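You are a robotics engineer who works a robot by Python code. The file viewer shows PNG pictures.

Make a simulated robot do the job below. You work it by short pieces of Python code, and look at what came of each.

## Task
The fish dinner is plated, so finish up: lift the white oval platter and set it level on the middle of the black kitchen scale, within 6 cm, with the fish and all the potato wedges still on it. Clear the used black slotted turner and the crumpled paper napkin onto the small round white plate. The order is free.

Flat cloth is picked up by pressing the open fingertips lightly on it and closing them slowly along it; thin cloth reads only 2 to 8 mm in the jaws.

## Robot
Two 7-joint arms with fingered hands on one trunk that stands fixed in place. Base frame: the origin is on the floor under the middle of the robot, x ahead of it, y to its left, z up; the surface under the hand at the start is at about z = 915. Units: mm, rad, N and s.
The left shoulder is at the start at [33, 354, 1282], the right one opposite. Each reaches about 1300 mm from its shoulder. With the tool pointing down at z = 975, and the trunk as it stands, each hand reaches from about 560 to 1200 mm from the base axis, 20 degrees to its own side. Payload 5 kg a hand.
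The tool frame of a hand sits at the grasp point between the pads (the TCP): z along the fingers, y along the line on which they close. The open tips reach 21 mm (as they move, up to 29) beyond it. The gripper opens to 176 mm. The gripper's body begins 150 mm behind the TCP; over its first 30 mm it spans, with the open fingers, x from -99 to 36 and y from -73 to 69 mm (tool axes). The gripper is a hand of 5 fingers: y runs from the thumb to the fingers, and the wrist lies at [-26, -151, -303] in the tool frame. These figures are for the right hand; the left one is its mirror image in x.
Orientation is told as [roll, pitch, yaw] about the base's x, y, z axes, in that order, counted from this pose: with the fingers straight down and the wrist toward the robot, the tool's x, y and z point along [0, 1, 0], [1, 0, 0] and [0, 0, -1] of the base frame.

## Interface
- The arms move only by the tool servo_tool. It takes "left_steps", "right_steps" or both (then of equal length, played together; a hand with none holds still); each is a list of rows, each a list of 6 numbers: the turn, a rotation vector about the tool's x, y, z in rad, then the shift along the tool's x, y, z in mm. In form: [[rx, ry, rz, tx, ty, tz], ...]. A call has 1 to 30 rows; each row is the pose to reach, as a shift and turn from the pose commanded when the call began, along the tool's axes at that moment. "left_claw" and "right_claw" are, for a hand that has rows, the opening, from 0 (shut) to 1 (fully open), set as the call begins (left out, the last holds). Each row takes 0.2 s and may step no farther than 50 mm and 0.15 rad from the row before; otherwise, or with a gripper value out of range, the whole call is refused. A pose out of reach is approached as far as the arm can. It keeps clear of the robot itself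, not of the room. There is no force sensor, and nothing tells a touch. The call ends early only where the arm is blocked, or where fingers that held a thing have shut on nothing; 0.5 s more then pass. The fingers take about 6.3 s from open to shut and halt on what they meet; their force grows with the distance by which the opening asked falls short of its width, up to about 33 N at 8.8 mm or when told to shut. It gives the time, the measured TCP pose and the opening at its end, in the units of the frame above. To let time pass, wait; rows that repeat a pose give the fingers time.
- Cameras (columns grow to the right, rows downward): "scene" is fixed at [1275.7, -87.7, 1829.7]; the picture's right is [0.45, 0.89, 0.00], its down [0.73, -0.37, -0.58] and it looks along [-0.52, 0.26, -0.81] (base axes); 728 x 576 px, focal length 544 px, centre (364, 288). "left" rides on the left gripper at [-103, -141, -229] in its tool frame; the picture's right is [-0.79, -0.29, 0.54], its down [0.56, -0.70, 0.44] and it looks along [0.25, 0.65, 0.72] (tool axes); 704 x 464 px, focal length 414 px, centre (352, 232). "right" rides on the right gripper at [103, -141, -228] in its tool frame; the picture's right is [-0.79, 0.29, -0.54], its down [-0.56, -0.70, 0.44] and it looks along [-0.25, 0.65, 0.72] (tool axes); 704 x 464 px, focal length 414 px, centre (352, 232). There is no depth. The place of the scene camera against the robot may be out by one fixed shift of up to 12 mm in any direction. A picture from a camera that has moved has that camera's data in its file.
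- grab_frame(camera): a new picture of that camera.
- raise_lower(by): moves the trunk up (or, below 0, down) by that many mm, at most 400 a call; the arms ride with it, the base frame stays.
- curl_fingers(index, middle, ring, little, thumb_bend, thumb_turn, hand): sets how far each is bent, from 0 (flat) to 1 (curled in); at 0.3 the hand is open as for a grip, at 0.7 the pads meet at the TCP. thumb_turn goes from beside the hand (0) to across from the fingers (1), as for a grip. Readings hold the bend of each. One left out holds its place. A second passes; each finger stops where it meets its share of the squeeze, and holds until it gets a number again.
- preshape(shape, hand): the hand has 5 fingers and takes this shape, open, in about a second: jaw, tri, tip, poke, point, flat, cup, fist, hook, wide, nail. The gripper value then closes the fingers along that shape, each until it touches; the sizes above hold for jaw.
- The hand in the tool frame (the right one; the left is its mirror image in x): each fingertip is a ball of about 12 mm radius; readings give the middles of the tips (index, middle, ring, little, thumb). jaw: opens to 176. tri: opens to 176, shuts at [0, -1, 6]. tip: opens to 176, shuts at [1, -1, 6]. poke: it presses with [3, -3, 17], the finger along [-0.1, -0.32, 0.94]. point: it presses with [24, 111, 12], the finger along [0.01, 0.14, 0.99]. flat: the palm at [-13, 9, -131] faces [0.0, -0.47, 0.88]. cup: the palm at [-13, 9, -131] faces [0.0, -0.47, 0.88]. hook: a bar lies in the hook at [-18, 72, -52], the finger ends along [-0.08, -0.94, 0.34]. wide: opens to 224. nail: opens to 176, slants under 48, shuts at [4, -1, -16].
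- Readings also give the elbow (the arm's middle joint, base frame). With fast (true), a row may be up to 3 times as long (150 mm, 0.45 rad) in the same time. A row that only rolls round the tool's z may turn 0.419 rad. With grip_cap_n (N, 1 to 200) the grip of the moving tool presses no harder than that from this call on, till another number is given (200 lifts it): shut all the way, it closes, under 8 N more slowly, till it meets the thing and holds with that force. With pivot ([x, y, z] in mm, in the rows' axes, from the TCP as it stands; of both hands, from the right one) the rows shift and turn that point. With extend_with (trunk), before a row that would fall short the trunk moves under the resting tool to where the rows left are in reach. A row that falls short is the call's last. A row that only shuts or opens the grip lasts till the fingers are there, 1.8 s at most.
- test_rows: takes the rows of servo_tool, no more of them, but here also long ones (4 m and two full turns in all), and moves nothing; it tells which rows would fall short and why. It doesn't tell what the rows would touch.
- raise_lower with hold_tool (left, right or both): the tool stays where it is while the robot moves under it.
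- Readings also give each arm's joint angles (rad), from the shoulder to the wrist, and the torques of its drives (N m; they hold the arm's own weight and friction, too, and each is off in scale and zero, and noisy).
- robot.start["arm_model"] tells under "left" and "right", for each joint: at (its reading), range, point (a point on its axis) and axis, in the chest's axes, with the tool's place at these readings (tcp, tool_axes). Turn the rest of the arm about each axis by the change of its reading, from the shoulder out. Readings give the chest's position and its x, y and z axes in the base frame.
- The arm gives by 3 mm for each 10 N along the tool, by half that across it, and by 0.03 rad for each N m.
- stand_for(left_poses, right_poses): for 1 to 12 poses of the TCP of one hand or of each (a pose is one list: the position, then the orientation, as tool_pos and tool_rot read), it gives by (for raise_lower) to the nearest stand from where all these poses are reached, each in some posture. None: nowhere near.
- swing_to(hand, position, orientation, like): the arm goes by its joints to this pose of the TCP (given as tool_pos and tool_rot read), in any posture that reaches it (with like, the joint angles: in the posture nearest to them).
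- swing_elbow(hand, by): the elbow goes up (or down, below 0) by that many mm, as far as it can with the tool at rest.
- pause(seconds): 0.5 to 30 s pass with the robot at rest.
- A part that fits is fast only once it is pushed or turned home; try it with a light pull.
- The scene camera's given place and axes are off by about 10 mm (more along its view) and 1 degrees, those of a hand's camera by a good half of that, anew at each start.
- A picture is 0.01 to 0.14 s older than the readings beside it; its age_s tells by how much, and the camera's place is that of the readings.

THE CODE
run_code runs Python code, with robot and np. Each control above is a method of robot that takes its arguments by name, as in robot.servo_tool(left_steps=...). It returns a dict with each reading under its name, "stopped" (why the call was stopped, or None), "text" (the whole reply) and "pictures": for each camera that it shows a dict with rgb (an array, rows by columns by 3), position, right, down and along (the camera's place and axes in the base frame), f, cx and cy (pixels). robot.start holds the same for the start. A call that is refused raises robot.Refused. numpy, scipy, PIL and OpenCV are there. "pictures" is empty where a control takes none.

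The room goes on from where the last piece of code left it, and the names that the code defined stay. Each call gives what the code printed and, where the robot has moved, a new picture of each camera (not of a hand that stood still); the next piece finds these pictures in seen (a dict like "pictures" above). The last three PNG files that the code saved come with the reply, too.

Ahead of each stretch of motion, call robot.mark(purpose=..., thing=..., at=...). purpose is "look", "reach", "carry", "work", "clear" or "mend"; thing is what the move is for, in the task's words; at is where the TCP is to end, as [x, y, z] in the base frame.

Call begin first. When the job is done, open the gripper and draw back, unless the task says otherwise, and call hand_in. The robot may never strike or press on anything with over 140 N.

Request:
begin()

```text
The code runs in /workdir/runs/start0.
time_s: 0.0
left_tool_pos: [664.4, 590.1, 1178.5]
left_tool_rot: [0.004, -0.001, -0.003]
left_finger_gap: 175.3
left_shape: jaw
left_bend: [0.3, 0.3, 0.3, 0.3, 0.3, 0.97]
left_fingertips: [[-11.3, 99.9, 6.5], [18.5, 99.9, 6.9], [48.6, 100.6, 1.0], [74.6, 98.0, -31.7], [-0.4, -101.5, 4.2]]
left_joint angles: [0.885, 1.084, -0.124, 2.035, 1.161, -1.841, 0.48]
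left_joint torques: [37.99, 24.31, 30.44, 6.06, -2.86, 4.65, -0.27]
left_elbow: [232.1, 794.4, 1151.0]
right_tool_pos: [762.4, -50.4, 1180.4]
right_tool_rot: [0.0, 0.0, -0.002]
right_finger_gap: 175.5
right_shape: jaw
right_bend: [0.3, 0.3, 0.3, 0.3, 0.3, 0.97]
right_fingertips: [[10.8, 99.6, 5.7], [-18.9, 99.7, 7.2], [-47.6, 101.4, 0.0], [-75.5, 97.6, -31.5], [0.2, -100.5, 4.6]]
right_joint angles: [1.417, 0.213, -0.871, 1.792, 0.737, -2.04, 1.054]
right_joint torques: [72.93, -4.75, 28.84, 10.28, -3.54, 2.5, -0.12]
right_elbow: [520.9, -433.0, 1205.2]
trunk travel left (down, up): [-441.0, 360.0]
chest position: [31.2, 0.8, 1282.8]
chest axes: [[0.9979, -0.0002, -0.0652], [0.0002, 1.0, -0.0001], [0.0652, 0.0001, 0.9979]]
at 0 s; pictures: scene, right, left
```

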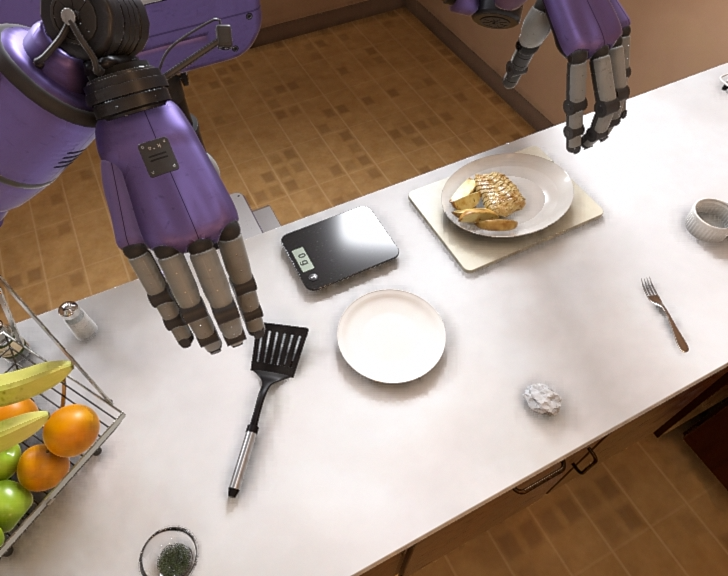

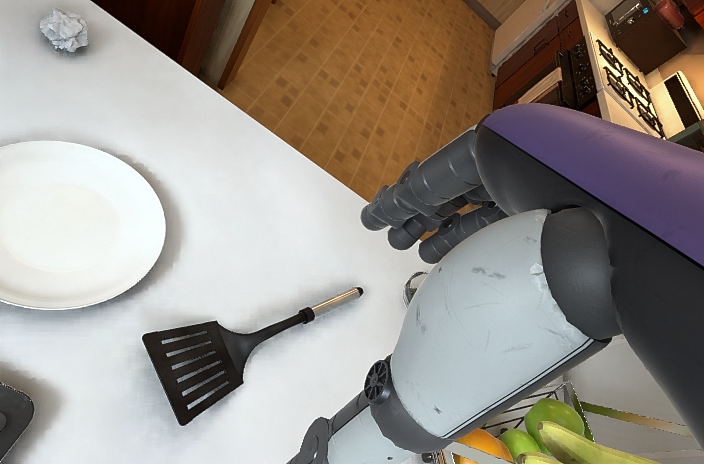

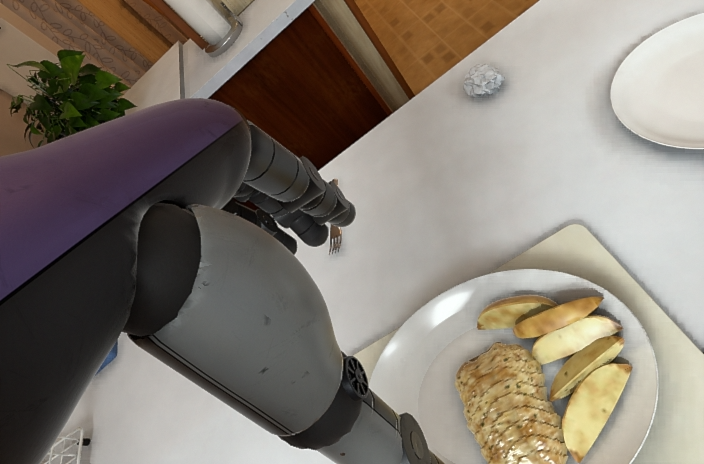

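```python
import numpy as np, cv2
from PIL import Image
S=robot.start
print(S.keys())
for k,p in S['pictures'].items():
    print(k,{a:(b if a!='rgb' else b.shape) for a,b in p.items()})
print(S['arm_model'])
P0=S['pictures']
def crop(p,box,s,name):
    im=Image.fromarray(p['rgb']).crop(box)
    im=im.resize((int(im.width*s),int(im.height*s)),Image.LANCZOS); im.save(name)
crop(P0['scene'],(390,120,630,290),5,'a.png')
crop(P0['scene'],(200,190,470,510),4,'b.png')
crop(P0['left'],(340,200,704,464),3,'c.png')
```

```text
dict_keys(['stopped', 'text', 'time_s', 'left_tool_pos', 'left_tool_rot', 'left_finger_gap', 'left_shape', 'left_bend', 'left_fingertips', 'left_joint angles', 'left_joint torques', 'left_elbow', 'right_tool_pos', 'right_tool_rot', 'right_finger_gap', 'right_shape', 'right_bend', 'right_fingertips', 'right_joint angles', 'right_joint torques', 'right_elbow', 'trunk travel left (down, up)', 'chest position', 'chest axes', 'pictures', 'arm_model'])
scene {'position': array([1275.7,  -87.7, 1829.7]), 'right': array([0.452, 0.892, 0.   ]), 'down': array([ 0.7254, -0.3675, -0.582 ]), 'along': array([-0.5191,  0.263 , -0.8132]), 'f': 543.5, 'cx': 364.0, 'cy': 288.0, 'age_s': 0.087, 'rgb': (576, 728, 3)}
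right {'position': array([ 622.3,   53.9, 1408.4]), 'right': array([ 0.2855, -0.7904,  0.542 ]), 'down': array([-0.7031, -0.557 , -0.4419]), 'along': array([ 0.6512, -0.255 , -0.7147]), 'f': 413.6, 'cx': 352.0, 'cy': 232.0, 'age_s': 0.021, 'rgb': (464, 704, 3)}
left {'position': array([ 525.8,  484.5, 1405.8]), 'right': array([-0.2901, -0.7896, -0.5407]), 'down': array([-0.7031,  0.5592, -0.4392]), 'along': array([ 0.6491,  0.2527, -0.7175]), 'f': 413.6, 'cx': 352.0, 'cy': 232.0, 'age_s': 0.048, 'rgb': (464, 704, 3)}
{'left': {'at': [0.88523, 1.08333, -0.12305, 2.03523, 1.16117, -1.8415, 0.47944], 'range': [[-1.15192, 2.96706], [-0.40143, 2.56563], [-2.56563, 2.56563], [0.03491, 2.51327], [-2.86234, 2.86234], [-2.00713, 2.00713], [-3.00197, 3.00197]], 'point': [[1.5, 268.2, -0.3], [1.5, 354.0, -0.3], [56.4, 486.3, -43.9], [210.4, 792.9, -119.6], [302.3, 755.1, -4.7], [447.6, 615.0, 235.0], [484.0, 615.1, 193.8]], 'axis': [[0.0, -1.0, -0.0001], [0.6219, -0.0001, 0.7831], [-0.3667, -0.8836, 0.2911], [0.6103, -0.4647, -0.6415], [-0.4636, 0.4472, -0.7649], [-0.3461, -0.8861, -0.3083], [-0.6621, -0.0022, 0.7495]], 'slides': [False, False, False, False, False, False, False], 'tcp': [621.3, 589.6, -55.1], 'tool_axes': [[0.0005, 1.0, 0.0033], [0.997, -0.0007, 0.0777], [0.0777, 0.0033, -0.997]]}, 'right': {'at': [1.41738, 0.21276, -0.87144, 1.79263, 0.73723, -2.03994, 1.05488], 'range': [[-1.15192, 2.96706], [-0.40143, 2.56563], [-2.56563, 2.56563], [0.03491, 2.51327], [-2.86234, 2.86234], [-2.00713, 2.00713], [-3.00197, 3.00197]], 'point': [[1.5, -268.5, -0.4], [1.5, -354.3, -0.4], [146.5, -385.9, -20.7], [493.9, -432.2, -45.4], [535.0, -319.3, 47.6], [544.5, -76.1, 245.0], [581.0, -76.2, 203.9]], 'axis': [[0.0, -1.0, -0.0001], [-0.1385, 0.0001, -0.9904], [0.968, -0.2112, -0.1354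], [-0.0287, -0.6293, 0.7766], [0.0301, 0.7761, 0.6299], [0.6504, -0.4937, 0.5772], [0.6633, -0.0009, -0.7483]], 'slides': [False, False, False, False, False, False, False], 'tcp': [718.8, -50.2, -44.7], 'tool_axes': [[0.001, 1.0, -0.0004], [0.9968, -0.001, 0.0794], [0.0794, -0.0004, -0.9968]]}}
at 0 s; pictures: a.png, b.png, c.png
```

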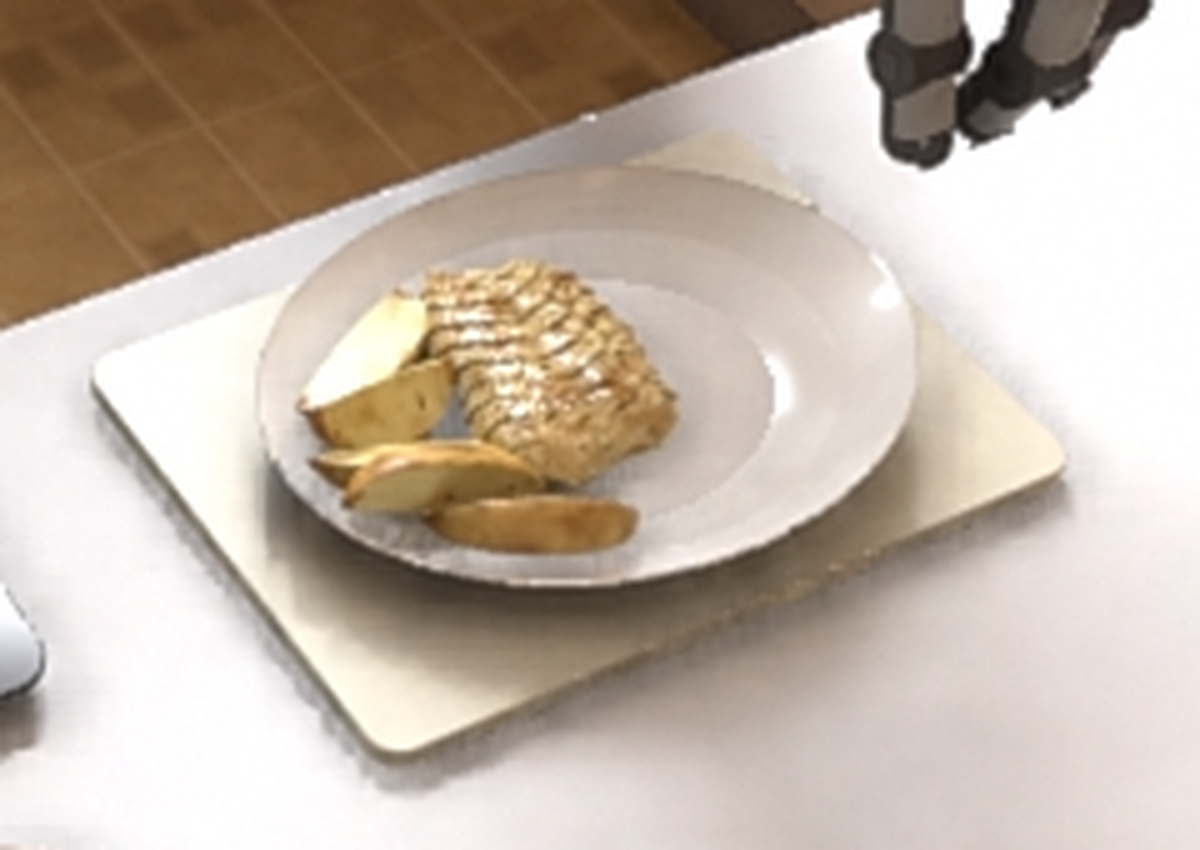

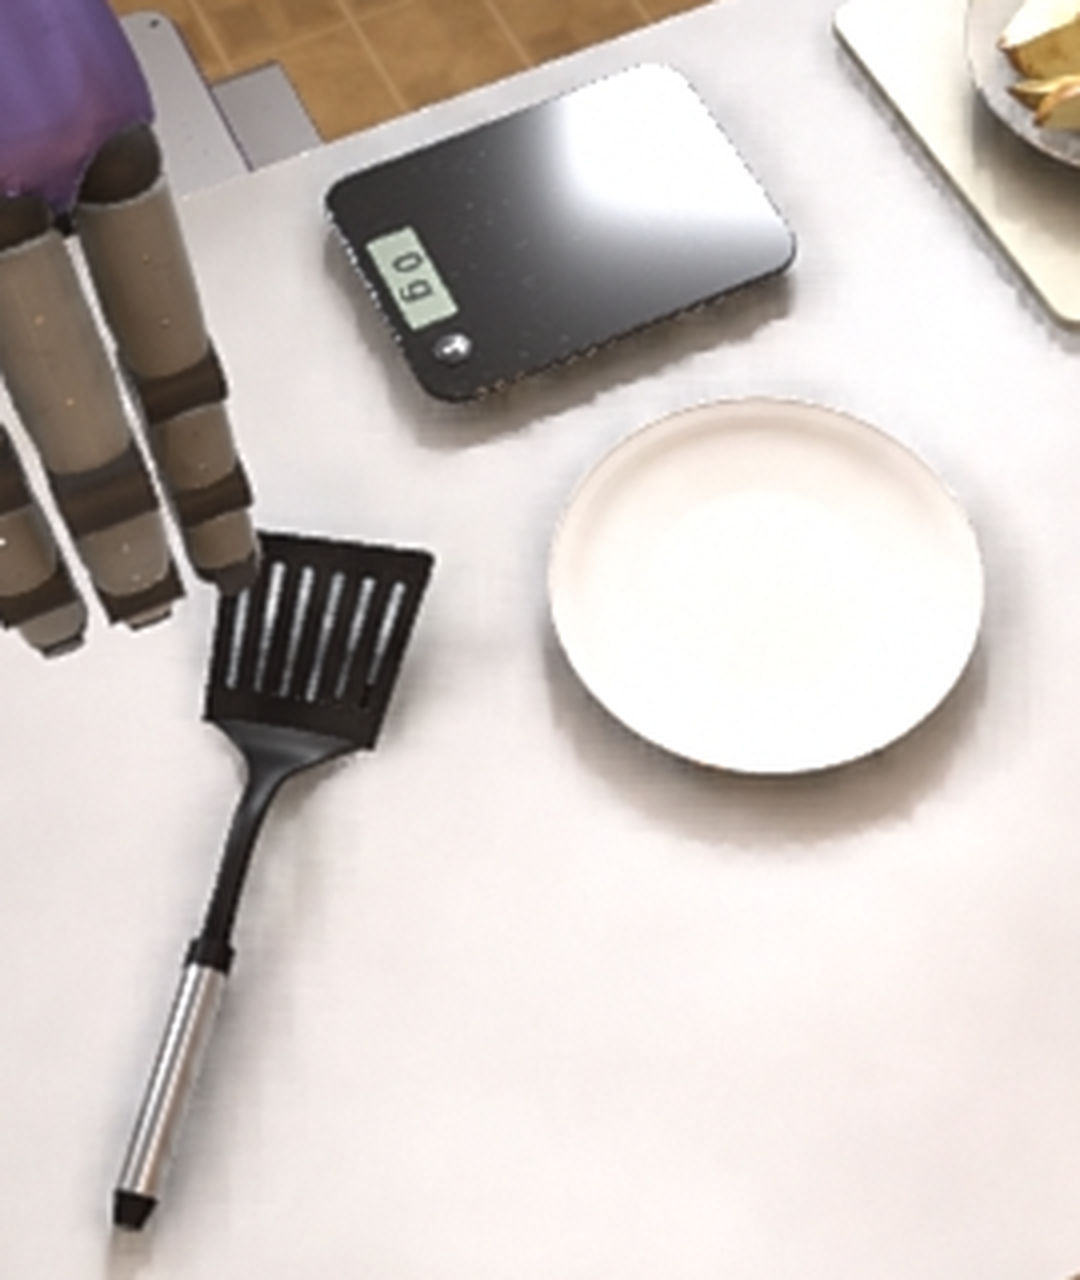

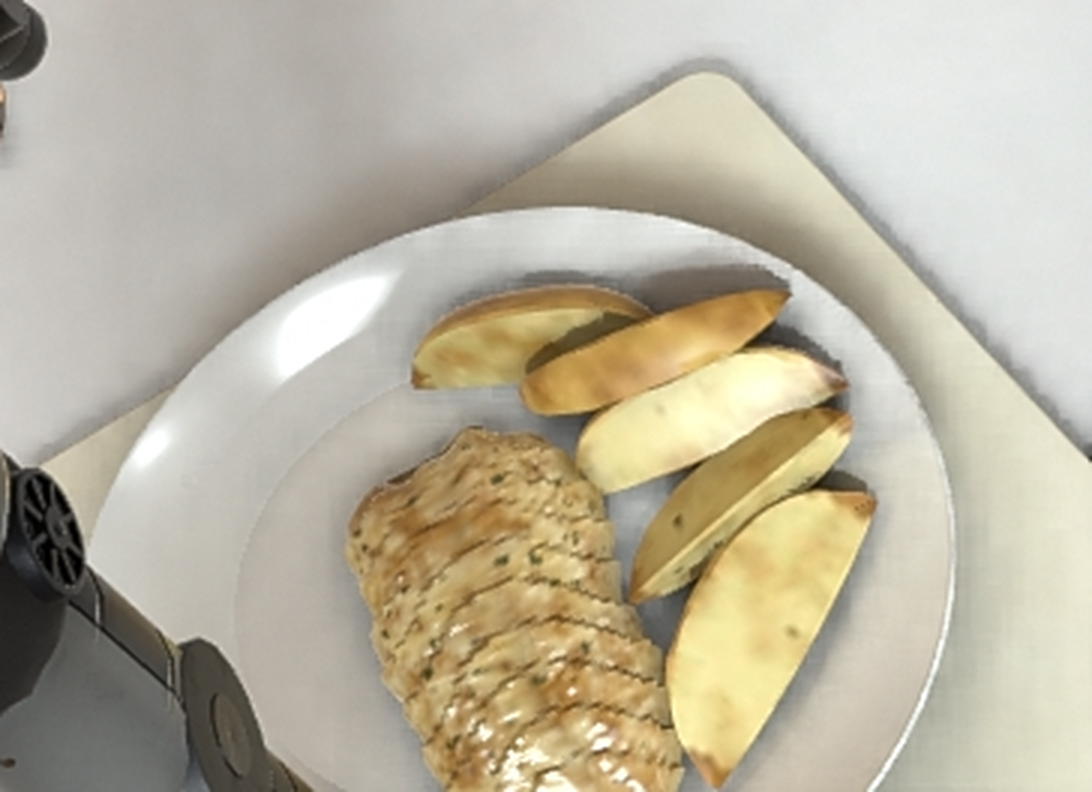

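```python
from scipy.spatial.transform import Rotation as Rot
def ray(p,u,v):
    d=np.array(p['along'])+np.array(p['right'])*(u-p['cx'])/p['f']+np.array(p['down'])*(v-p['cy'])/p['f']
    return np.array(p['position'],float),d/np.linalg.norm(d)
def onz(p,u,v,z):
    o,d=ray(p,u,v); return o+d*(z-o[2])/d[2]
def proj(p,X):
    d=np.array(X,float)-p['position']; z=d@p['along']
    return np.stack([p['cx']+p['f']*(d@p['right'])/z,p['cy']+p['f']*(d@p['down'])/z],-1)
def tri(obs):
    A=np.zeros((3,3));b=np.zeros(3);rs=[]
    for p,u,v in obs:
        o,d=ray(p,u,v);M=np.eye(3)-np.outer(d,d);A+=M;b+=M@o;rs.append((o,M))
    X=np.linalg.solve(A,b)
    return X.round(1),[round(float(np.linalg.norm(M@(X-o))),1) for o,M in rs]
np.set_printoptions(suppress=True,precision=3,linewidth=160)
sc,L,R=P0['scene'],P0['left'],P0['right']
print('napkin',tri([(sc,542,398),(L,483,80),(R,64,31)]),tri([(L,483,80),(R,64,31)]))
print('turner end',tri([(sc,233,495),(R,362,291)]))
print('turner blade corner',tri([(sc,308.5,328),(R,142,335)]))
print('blade back corner',tri([(sc,293.5,377),(R,217,320)]),tri([(sc,251.5,369.5),(R,244,382)]))
print('collar',tri([(sc,252.5,428.5),(R,306,315)]))
print('board corner',tri([(sc,469,270.5),(L,576,224)]))
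print('fork',tri([(sc,646,278),(L,335,254)]))
for n,uv in dict(b1=(408,195),b2=(469,271),b3=(604,213),b4=(535,145)).items(): print(n,onz(sc,*uv,925))
for n,uv in dict(s1=(280,238),s2=(310,293),s3=(401,254),s4=(367,203)).items(): print(n,onz(sc,*uv,935))
crop(R,(120,260,400,440),4,'a.png')
crop(R,(0,0,240,464),2.5,'b.png')
crop(L,(440,0,704,170),4,'c.png')
```

```text
napkin (array([1055.9,  362. ,  935.9]), [11.9, 9.1, 4.5]) (array([1045.1,  355.1,  942. ]), [0.5, 0.5])
turner end (array([ 970.4, -167.2,  931.1]), [0.4, 0.4])
turner blade corner (array([756.8,  58. , 962.2]), [1.1, 1.1])
blade back corner (array([820.8,  -1.8, 929.5]), [0.4, 0.4]) (array([773.2, -64.1, 931.3]), [0.4, 0.4])
collar (array([ 883.1, -100. ,  936.8]), [1.7, 1.7])
board corner (array([764.1, 404.6, 943.1]), [7.5, 7.5])
fork (array([943.8, 705.2, 938.7]), [15.8, 15.8])
b1 [506.626 416.998 925.   ]
b2 [758.52  420.781 925.   ]
b3 [757.725 785.79  925.   ]
b4 [497.538 789.958 925.   ]
s1 [503.447  99.502 935.   ]
s2 [666.518  99.2   935.   ]
s3 [660.981 311.642 935.   ]
s4 [495.134 315.433 935.   ]
at 0 s; pictures: a.png, b.png, c.png
```

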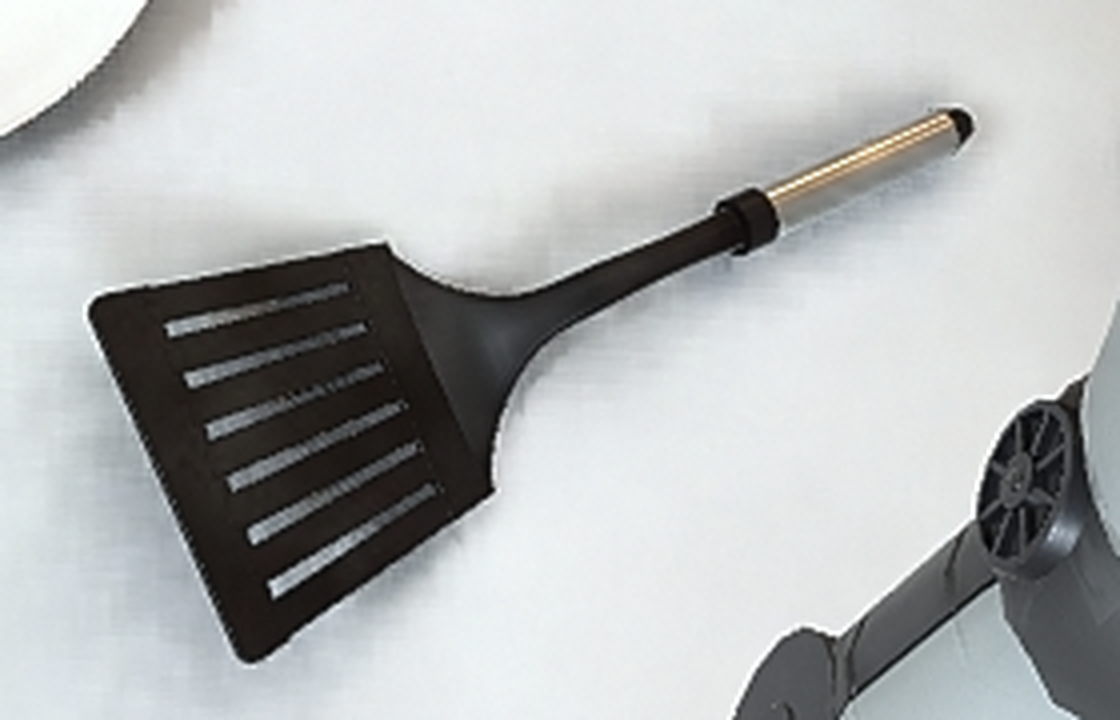

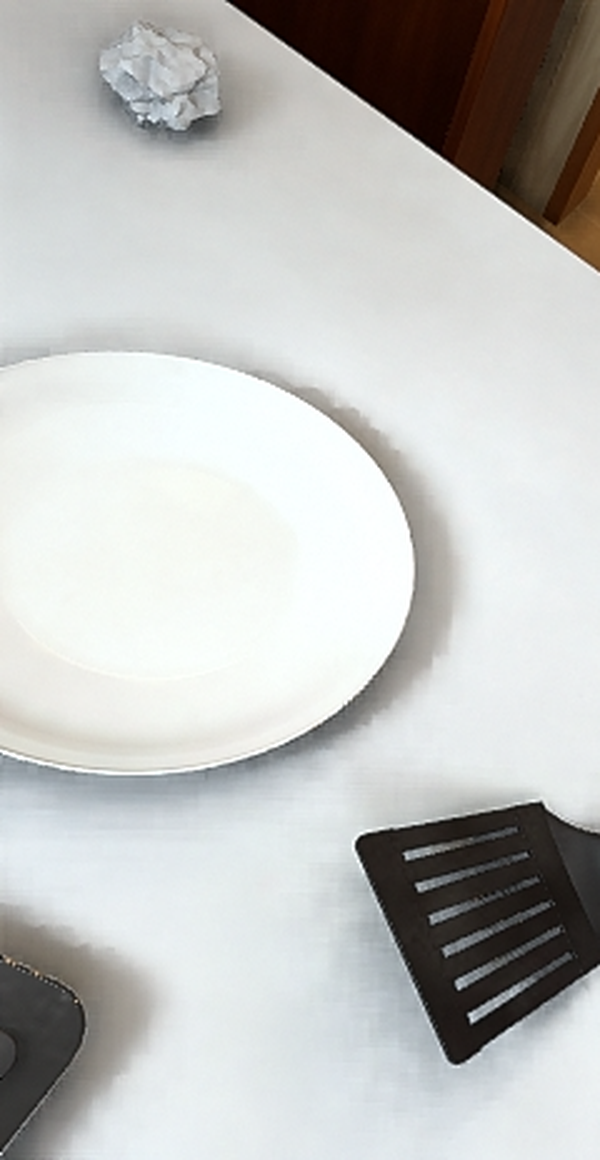

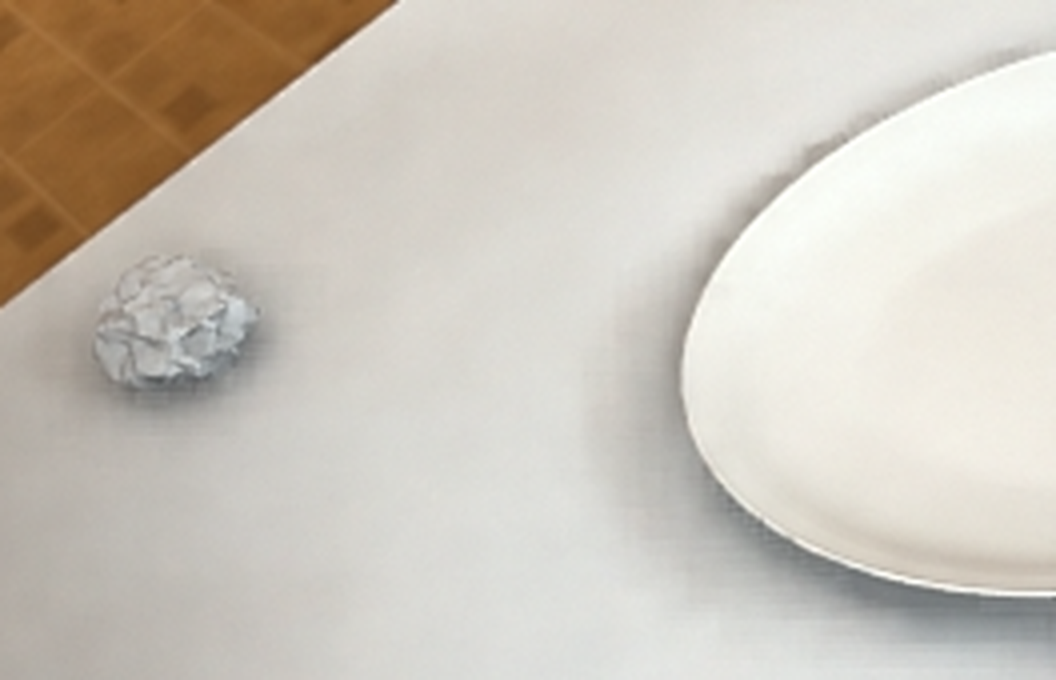

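```python
R0=np.array([[0,1,0],[1,0,0],[0,0,-1.]]).T
def rmat(rpy): return Rot.from_euler('xyz',rpy).as_matrix()@R0
def rpy_of(M): return Rot.from_matrix(M@R0.T).as_euler('xyz')
def tips(st,h): return np.array(st[h+'_tool_pos'])+np.array(st[h+'_fingertips'])@rmat(st[h+'_tool_rot']).T
def view(p,box,s,name,pts=None,gamma=1,uv=None):
    a=p['rgb']
    if gamma!=1: a=(255*(a/255.)**gamma).astype(np.uint8)
    im=Image.fromarray(a).crop(box)
    im=np.array(im.resize((int(im.width*s),int(im.height*s)),Image.BICUBIC))
    q=[]
    if pts is not None: q+= [(x,(255,0,0)) for x in proj(p,pts)]
    if uv is not None: q+= [(x,(0,200,0)) for x in uv]
    for (u,v),c in q:
        cv2.circle(im,(int(round((u-box[0])*s)),int(round((v-box[1])*s))),2,c,-1)
    Image.fromarray(im).save(name)
g=robot.grab_frame(camera='scene'); print(g.keys())
T=np.vstack([tips(S,'left'),tips(S,'right')])
view(sc,(480,0,660,170),6,'a.png',T)
view(sc,(120,220,300,380),6,'b.png',T)
view(R,(330,130,530,290),5,'c.png',T)
```

```text
dict_keys(['stopped', 'text', 'taken', 'pictures'])
at 0 s; pictures: a.png, b.png, c.png
```

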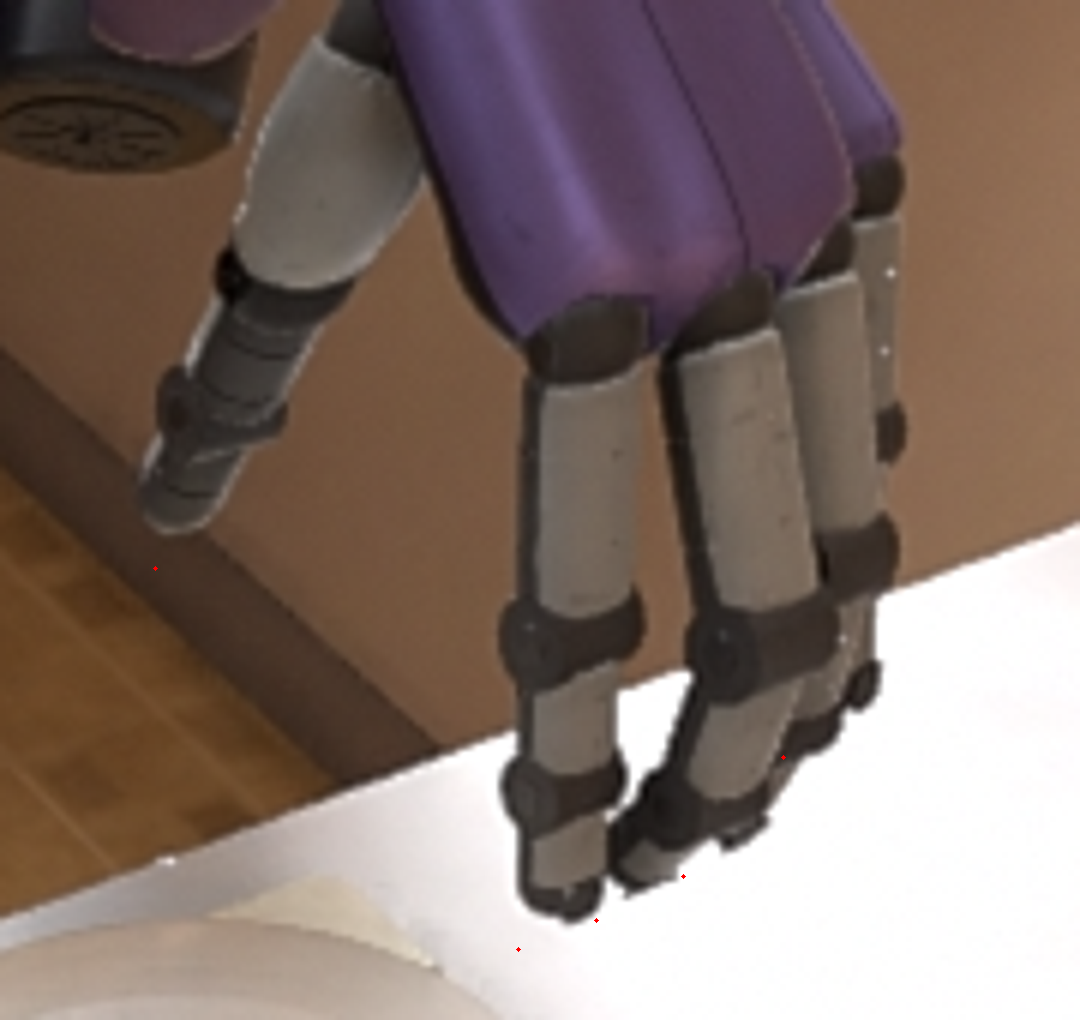

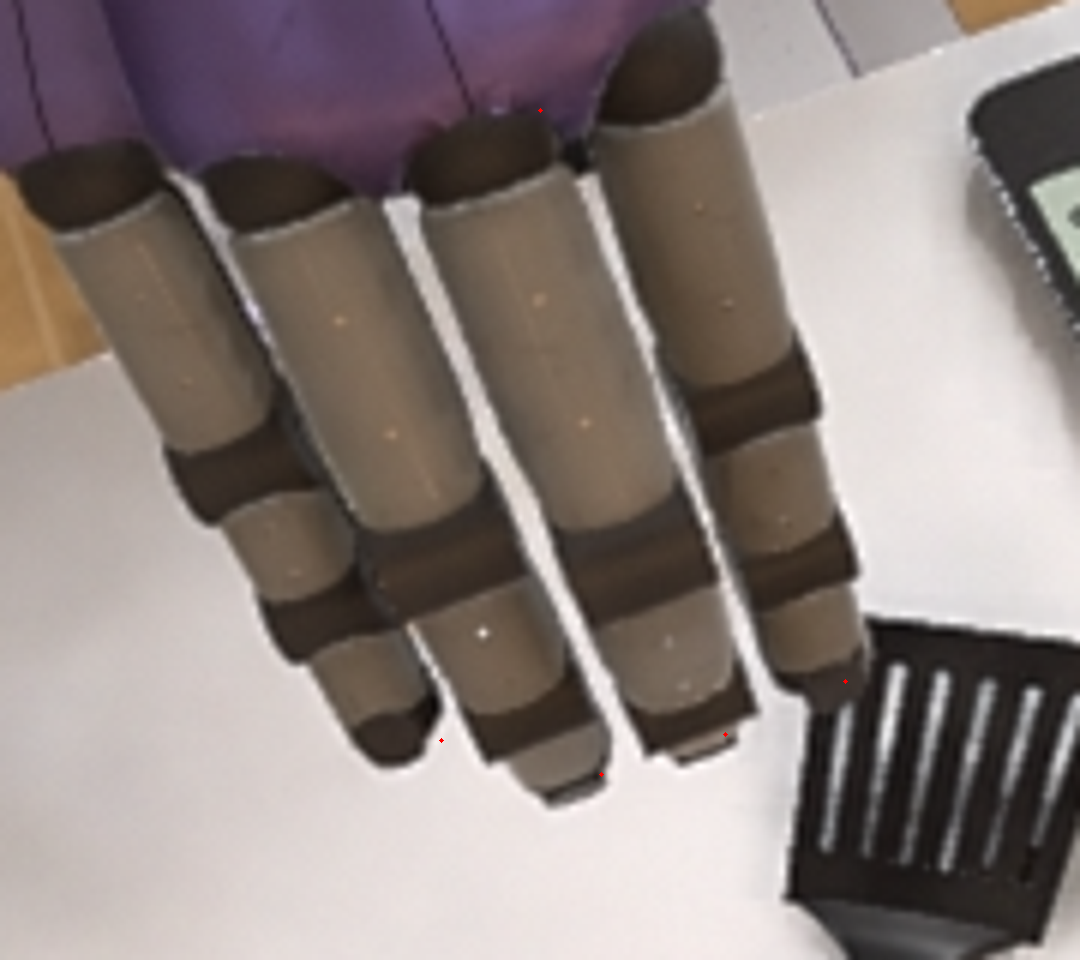

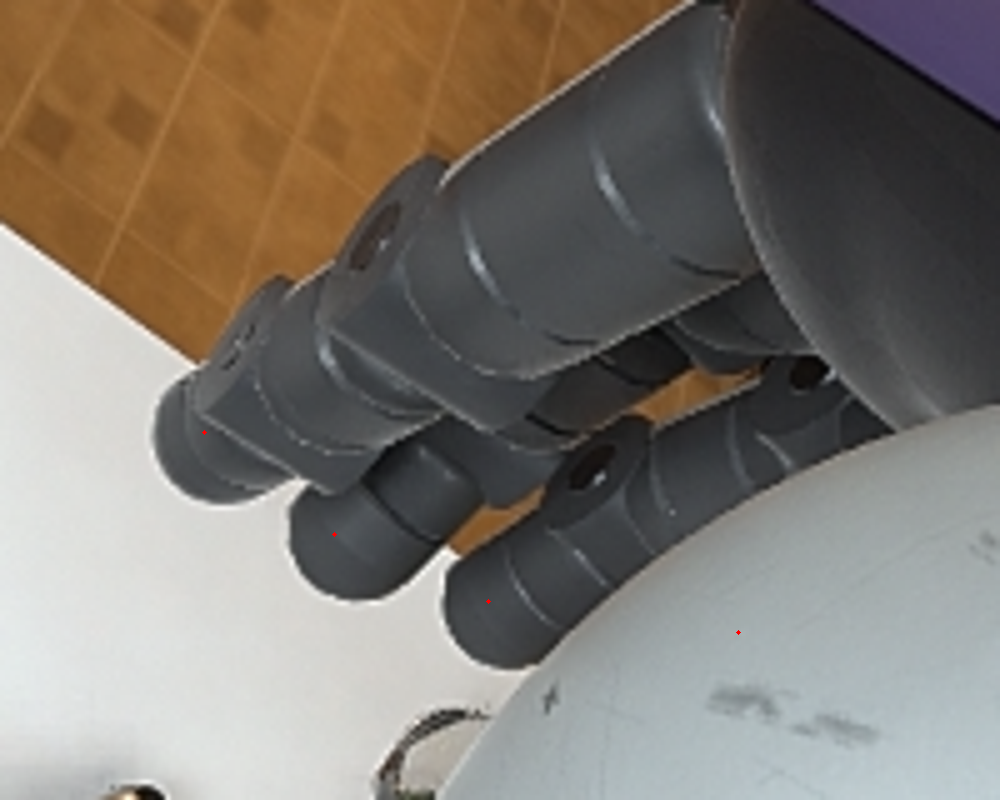

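```python
from scipy.ndimage import map_coordinates, gaussian_filter
from scipy.interpolate import splprep, splev
def avg(cam,n=6):
    ps=[robot.grab_frame(camera=cam)['pictures'][cam] for i in range(n)]
    p=dict(ps[0]); p['rgb']=np.mean([q['rgb'] for q in ps],0).round().astype(np.uint8); return p
sc=avg('scene');L=avg('left');R=avg('right')
def snap(p,pts,n=30,w=2.5,closed=False,k=3):
    pts=np.array(pts,float)
    if closed: pts=np.vstack([pts,pts[:1]])
    tck,u=splprep(pts.T,s=0,per=closed,k=min(k,len(pts)-1))
    t=np.linspace(0,1,n,endpoint=not closed)
    c=np.array(splev(t,tck)).T; d=np.array(splev(t,tck,der=1)).T; d/=np.linalg.norm(d,axis=1)[:,None]
    nn=np.stack([-d[:,1],d[:,0]],1); g=p['rgb'].astype(float).mean(2); out=[]
    s=np.arange(-w,w+.01,.1)
    for a,b,e in zip(c,nn,d):
        pr=0
        for o in(-1,0,1):
            f=lambda ss: map_coordinates(g,[(a[1]+ss*b[1]+o*e[1])-.5,(a[0]+ss*b[0]+o*e[0])-.5],order=1,mode='nearest')
            pr=pr+f(s+.6)-f(s-.6)
        out.append(a+b*s[np.argmax(np.abs(pr))])
    return np.array(out)
cv=lambda pts,box,s:np.array(pts,float)/s+np.array(box[:2])
plat_sc=snap(sc,cv([(256,400),(290,310),(400,220),(520,176),(640,165),(790,200),(880,260),(917,360),(880,450),(780,535),(660,578),(540,586),(400,558),(300,495)],(390,120),5),50,1.5,True)
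plat_L=snap(L,cv([(92,540),(130,450),(200,363),(320,272),(450,220),(570,206),(700,228),(810,280),(900,370),(945,470),(955,570),(935,690),(885,785)],(340,200),3),40,1.5)
pl_sc=snap(sc,cv([(548,580),(580,480),(660,418),(760,397),(880,430),(955,500),(985,590),(955,685),(870,755),(770,774),(660,745),(580,675)],(200,190),4),40,1.5,True)
pl_R=snap(R,cv([(5,370),(120,351),(250,375),(360,445),(414,565),(370,680),(260,750),(120,775),(5,757)],(0,0),2.5),30,1.5)
pl_L=snap(L,cv([(1050,52),(900,112),(770,200),(700,295),(682,380),(720,485),(820,558),(930,588),(1050,596)],(440,0),4),30,1.5)
view(sc,(320,130,630,400),3.5,'a.png',uv=np.vstack([plat_sc,pl_sc]))
view(L,(200,100,400,280),5,'b.png',T)
view(L,(300,0,704,464),2.3,'c.png',uv=np.vstack([plat_L,pl_L]))
```

```text
at 0 s; pictures: a.png, b.png, c.png
```

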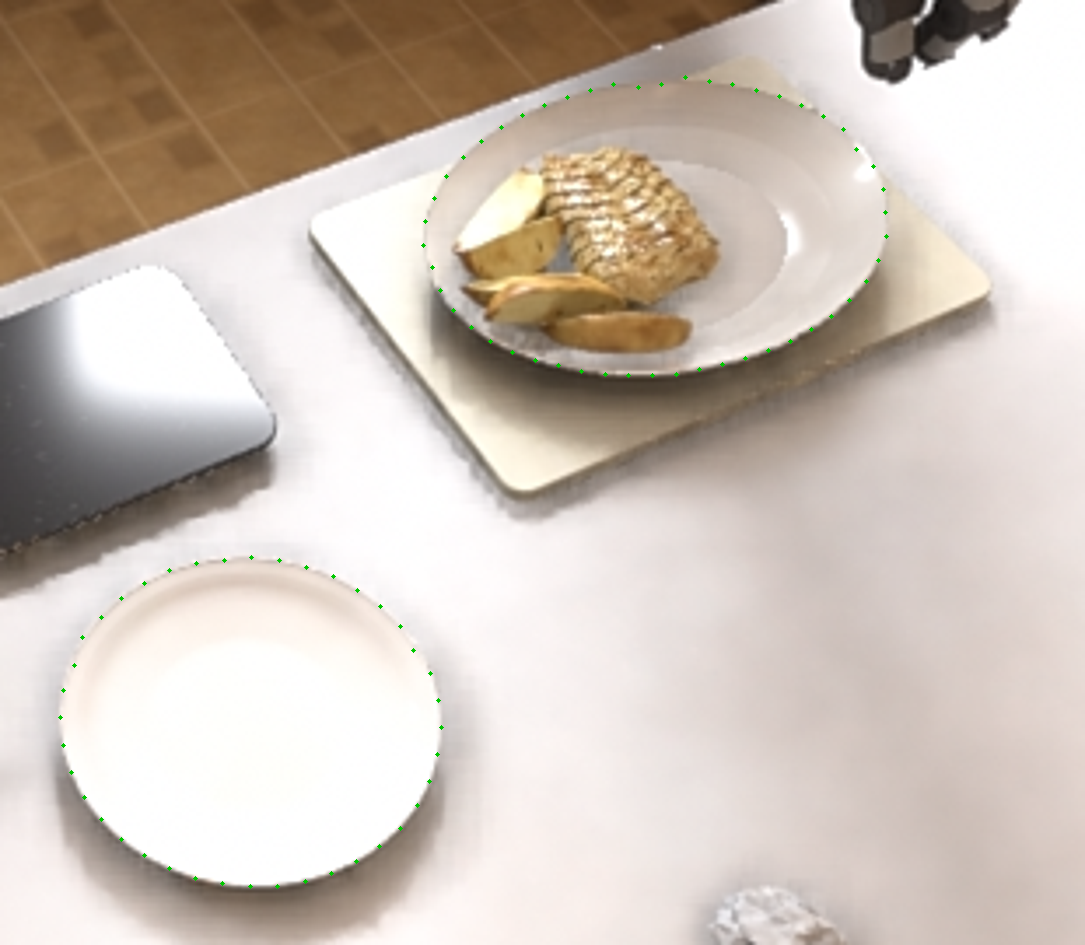

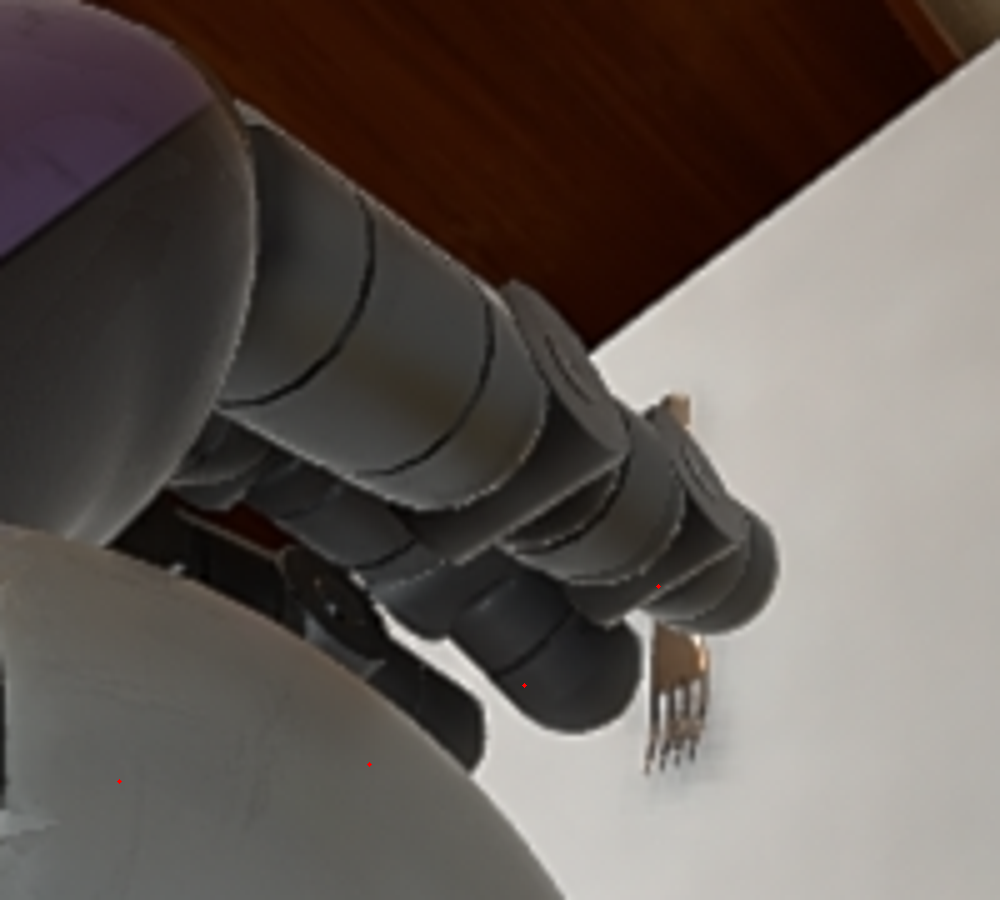

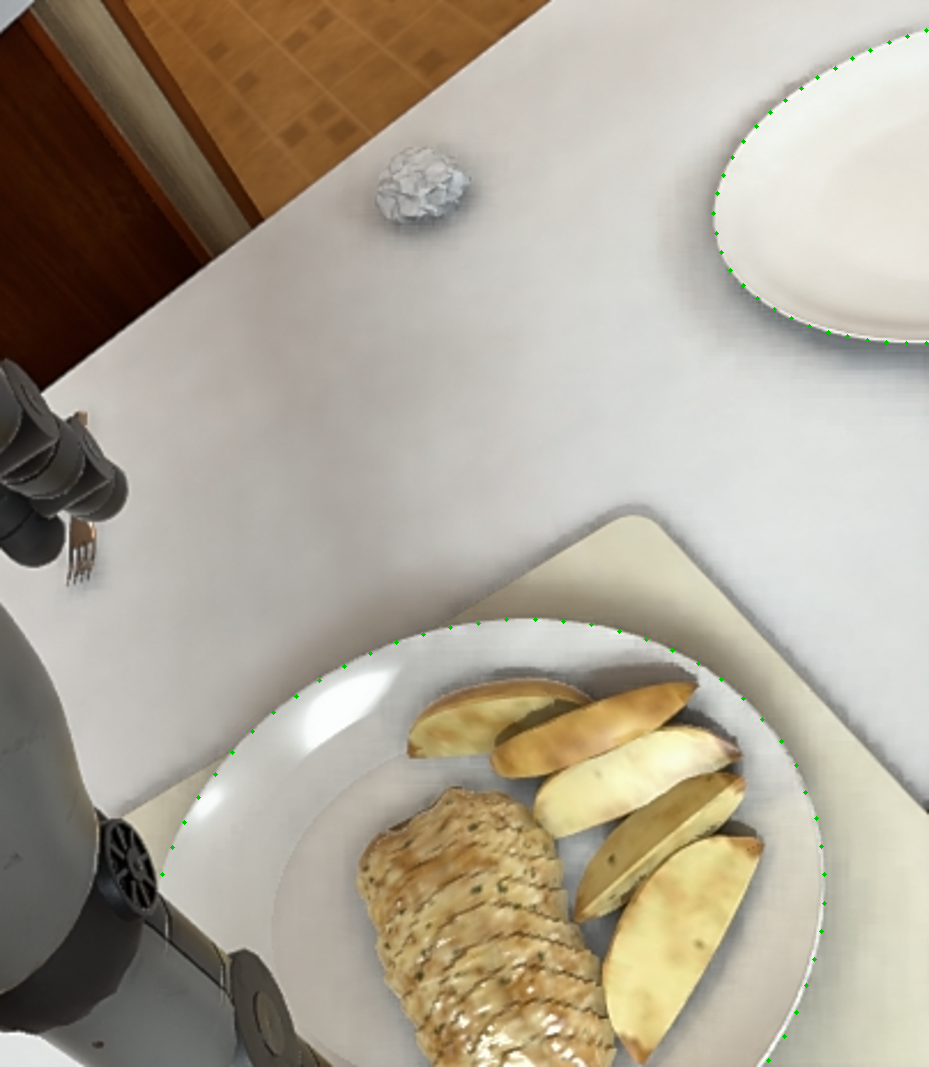

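```python
from scipy.optimize import least_squares
far_sc=snap(sc,[(365,571),(720,368.5)],30,4,k=1)
near_sc=np.vstack([snap(sc,[(270,231),(560,124.5)],25,4,k=1),snap(sc,[(640,95.5),(720,66)],8,4,k=1),snap(sc,[(85,298),(130,281)],5,4,k=1)])
far_L=snap(L,[(325,167),(535,4)],25,4,k=1)
far_R=snap(R,[(97,4),(362,198)],25,4,k=1)
for e in (far_sc,near_sc,far_L,far_R):
    c=np.polyfit(e[:,0],e[:,1],1); print((e[:,1]-np.polyval(c,e[:,0])).round(1))
def corr(p,c):
    M=np.array([p['right'],p['down'],p['along']]).T
    U,_,V=np.linalg.svd(M);M=U@V
    M2=M@Rot.from_rotvec(c[:3]).as_matrix()
    q=dict(p);q['position']=np.array(p['position'])+M@c[3:6];q['right'],q['down'],q['along']=M2.T
    return q
TL,TR=tips(S,'left'),tips(S,'right')
pts_obs={'napkin':[('s',542.5,398.5),('l',483.5,80),('r',64,31)],
'end':[('s',233,496.5),('r',363.5,291)],
'bc':[('s',308.5,328),('r',142,335)],
'bb1':[('s',293.5,377),('r',217,320.5)],
'bb2':[('s',251.2,369.5),('r',244,382.3)],
'collar':[('s',252.5,428.5),('r',307,315)],
'board':[('s',469,270.3),('l',576,224)],
'w1':[('s',450.3,201),('l',631.5,365.5)],
'w3':[('s',452,212.3),('l',623,327.5)],
'w4':[('s',459,220),('l',603.5,297.5)],
'forkend':[('s',687,351),('l',336,179)]}
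def ell(X,e):
    d=X[:,:2]-e[:2];c,s=np.cos(e[4]),np.sin(e[4]);a=d@[c,s];b=d@[-s,c]
    r=np.hypot(a/e[2],b/e[3]);return (r-1)*np.hypot(a,b)/r
def onzs(p,uv,z): return np.array([onz(p,u,v,z) for u,v in uv])
def res(x,verbose=False):
    C={'s':corr(sc,x[:6]),'l':corr(L,x[6:12]),'r':corr(R,x[12:18])}
    r={}
    r['prior']=np.r_[x[:3]/.012,x[3:6]/9,x[6:9]/.007,x[9:12]/4,x[12:15]/.007,x[15:18]/4]
    r['ts']=(proj(C['s'],[TL[4],TL[0],TL[1],TR[0],TR[3],TR[2]])-[(509.7,82),(573.5,146.3),(588,141.7),(255.8,330),(185.3,339.7),(213.7,345.3)]).ravel()/1.2
    r['tr']=(proj(C['r'],TR[:3])-[(373.6,217.6),(400.6,237),(431.6,250.6)]).ravel()/1.5
    r['tl']=(proj(C['l'],TL[:3])-[(343,213.4),(315.4,233.6),(284.2,246.6)]).ravel()/1.5
    for n,ob in pts_obs.items():
        A=np.zeros((3,3));b=np.zeros(3)
        for c,u,v in ob:
            o,d=ray(C[c],u,v);M=np.eye(3)-np.outer(d,d);A+=M;b+=M@o
        X=np.linalg.solve(A,b)
        if verbose: print(n,X)
        r[n]=np.concatenate([proj(C[c],X)-(u,v) for c,u,v in ob])/.8
    pl=x[18:22];pt=x[22:28];ed=x[28:32]
    r['plate']=np.concatenate([np.linalg.norm(onzs(C[c],e,pl[2])[:,:2]-pl[:2],axis=1)-pl[3] for c,e in(('s',pl_sc),('l',pl_L),('r',pl_R))])/1.5
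    r['platter']=np.concatenate([ell(onzs(C[c],e,pt[5]),pt) for c,e in(('s',plat_sc),('l',plat_L))])/2
    X=np.vstack([onzs(C[c],e,ed[3]) for c,e in(('s',far_sc),('l',far_L),('r',far_R))]);r['far']=(X[:,0]-ed[0]-ed[2]*X[:,1])/3
    X=onzs(C['s'],near_sc,ed[3]);r['near']=(X[:,0]-ed[1]-ed[2]*X[:,1])/3
    r['z']=[(ed[3]-915)/3]
    if verbose:
        for k,v in r.items(): print(k,np.sqrt(np.mean(np.square(v))).round(2))
    return np.concatenate(list(r.values()))
x0=np.r_[np.zeros(18),820,180,940,100,630,590,120,150,0,960,1130,470,0,915]
sol=least_squares(res,x0,loss='soft_l1',x_scale='jac');X1=sol.x
res(X1,True);print(X1[:6],X1[6:12],X1[12:18],X1[18:22],X1[22:28],X1[28:],sep='\n')
print(np.sqrt(np.diag(np.linalg.inv(sol.jac.T@sol.jac)))[18:])
```

```text
[ 0.3  0.1 -0.   0.3  0.2  0.1 -0.  -0.2 -0.2 -0.2 -0.2 -0.2 -0.3 -0.5 -0.6 -0.7  3.6 -1.  -1.1 -1.1 -1.1 -1.   2.6 -1.3  2.5  2.4  2.2 -1.5 -1.4 -1.6]
[ 0.1  0.1  0.1 -0.1 -0.   0.1  0.1  0.  -0.1 -0.1  0.  -0.   0.1 -0.  -0.1  0.1  0.1  0.   0.   0.   0.1  0.1 -0.2 -0.1 -0.1 -0.1 -0.   0.   0.1  0.1 -0.
  0.  -0.1 -0.2  0.  -0.1 -0.   0.2]
[-0.1  0.1 -0.1 -0.1 -0.1 -0.  -0.1 -0.1 -0.1  0.1 -0.1  0.2  0.2  0.2  0.1 -0.   0.1  0.1 -0.1 -0.1  0.1 -0.  -0.1 -0.1 -0.1]
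[-0.1 -0.1 -0.1 -0.1 -0.   0.   0.1  0.  -0.1 -0.1  0.   0.2  0.3  0.2  0.1  0.   0.1  0.   0.1 -0.  -0.1 -0.2 -0.1 -0.2 -0. ]
napkin [1058.866  363.473  931.69 ]
end [ 972.057 -163.636  930.136]
bc [760.937  59.925 953.024]
bb1 [823.967   0.229 923.008]
bb2 [776.29  -61.598 923.804]
collar [885.503 -96.862 934.45 ]
board [769.134 404.927 928.309]
w1 [610.139 456.008 956.565]
w3 [640.725 441.042 957.782]
w4 [670.633 438.12  964.547]
forkend [1100.924  660.502  918.338]
prior 1.08
ts 0.41
tr 0.29
tl 0.57
napkin 0.67
end 1.01
bc 0.23
bb1 0.01
bb2 0.03
collar 0.25
board 0.16
w1 0.54
w3 0.36
w4 0.39
forkend 1.27
plate 0.32
platter 0.5
far 0.39
near 0.09
z 0.29
[-0.007 -0.004  0.003  3.932  3.698 31.602]
[-0.007 -0.002 -0.004 -8.319  0.93  -0.062]
[ 0.002 -0.001  0.007 -2.102 -0.011  2.767]
[832.088 193.209 937.367  99.452]
[647.593 578.946 118.281 152.511   0.016 959.167]
[1151.75   475.226    0.002  915.875]
[1.186 0.749 1.4   0.29  1.434 1.231 0.537 0.672 0.013 1.428 1.831 2.755 0.002 1.883]
at 0 s; pictures: none, as the robot has not moved
```

```python
CAL={'scene':X1[:6],'left':X1[6:12],'right':X1[12:18]}
cs,cl,cr=corr(sc,CAL['scene']),corr(L,CAL['left']),corr(R,CAL['right'])
def ortho(p,xr,yr,z,s,name,grid=50,gamma=1):
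    xs=np.arange(xr[1],xr[0],-1/s);ys=np.arange(yr[1],yr[0],-1/s)
    G=np.stack(list(np.meshgrid(xs,ys,indexing='ij'))+[np.full((len(xs),len(ys)),z)],-1)
    uv=proj(p,G).astype(np.float32)-.5
    im=cv2.remap(p['rgb'],uv[...,0],uv[...,1],cv2.INTER_CUBIC)
    if gamma!=1: im=(255*(im/255.)**gamma).astype(np.uint8)
    ov=im.copy()
    for x in range(int(np.ceil(xr[0]/grid)*grid),int(xr[1]),grid):
        r=int((xr[1]-x)*s);cv2.line(ov,(0,r),(im.shape[1],r),(0,120,255),1);cv2.putText(ov,str(x),(2,r-2),0,.45,(255,0,0),1);cv2.putText(im,str(x),(2,r-2),0,.45,(255,0,0),1)
    for y in range(int(np.ceil(yr[0]/grid)*grid),int(yr[1]),grid):
        c=int((yr[1]-y)*s);cv2.line(ov,(c,0),(c,im.shape[0]),(0,120,255),1);cv2.putText(ov,str(y),(c+2,12),0,.45,(255,0,0),1);cv2.putText(im,str(y),(c+2,12),0,.45,(255,0,0),1)
    Image.fromarray(cv2.addWeighted(im,.65,ov,.35,0)).save(name)
ortho(cs,(400,1200),(-600,1100),920,.85,'a.png',100)
ortho(cs,(450,850),(50,820),928,1.8,'b.png',50,1.5)
view(sc,(435,140,585,250),9,'c.png',gamma=2.2)
```

```text
at 0 s; pictures: a.png, b.png, c.png
```

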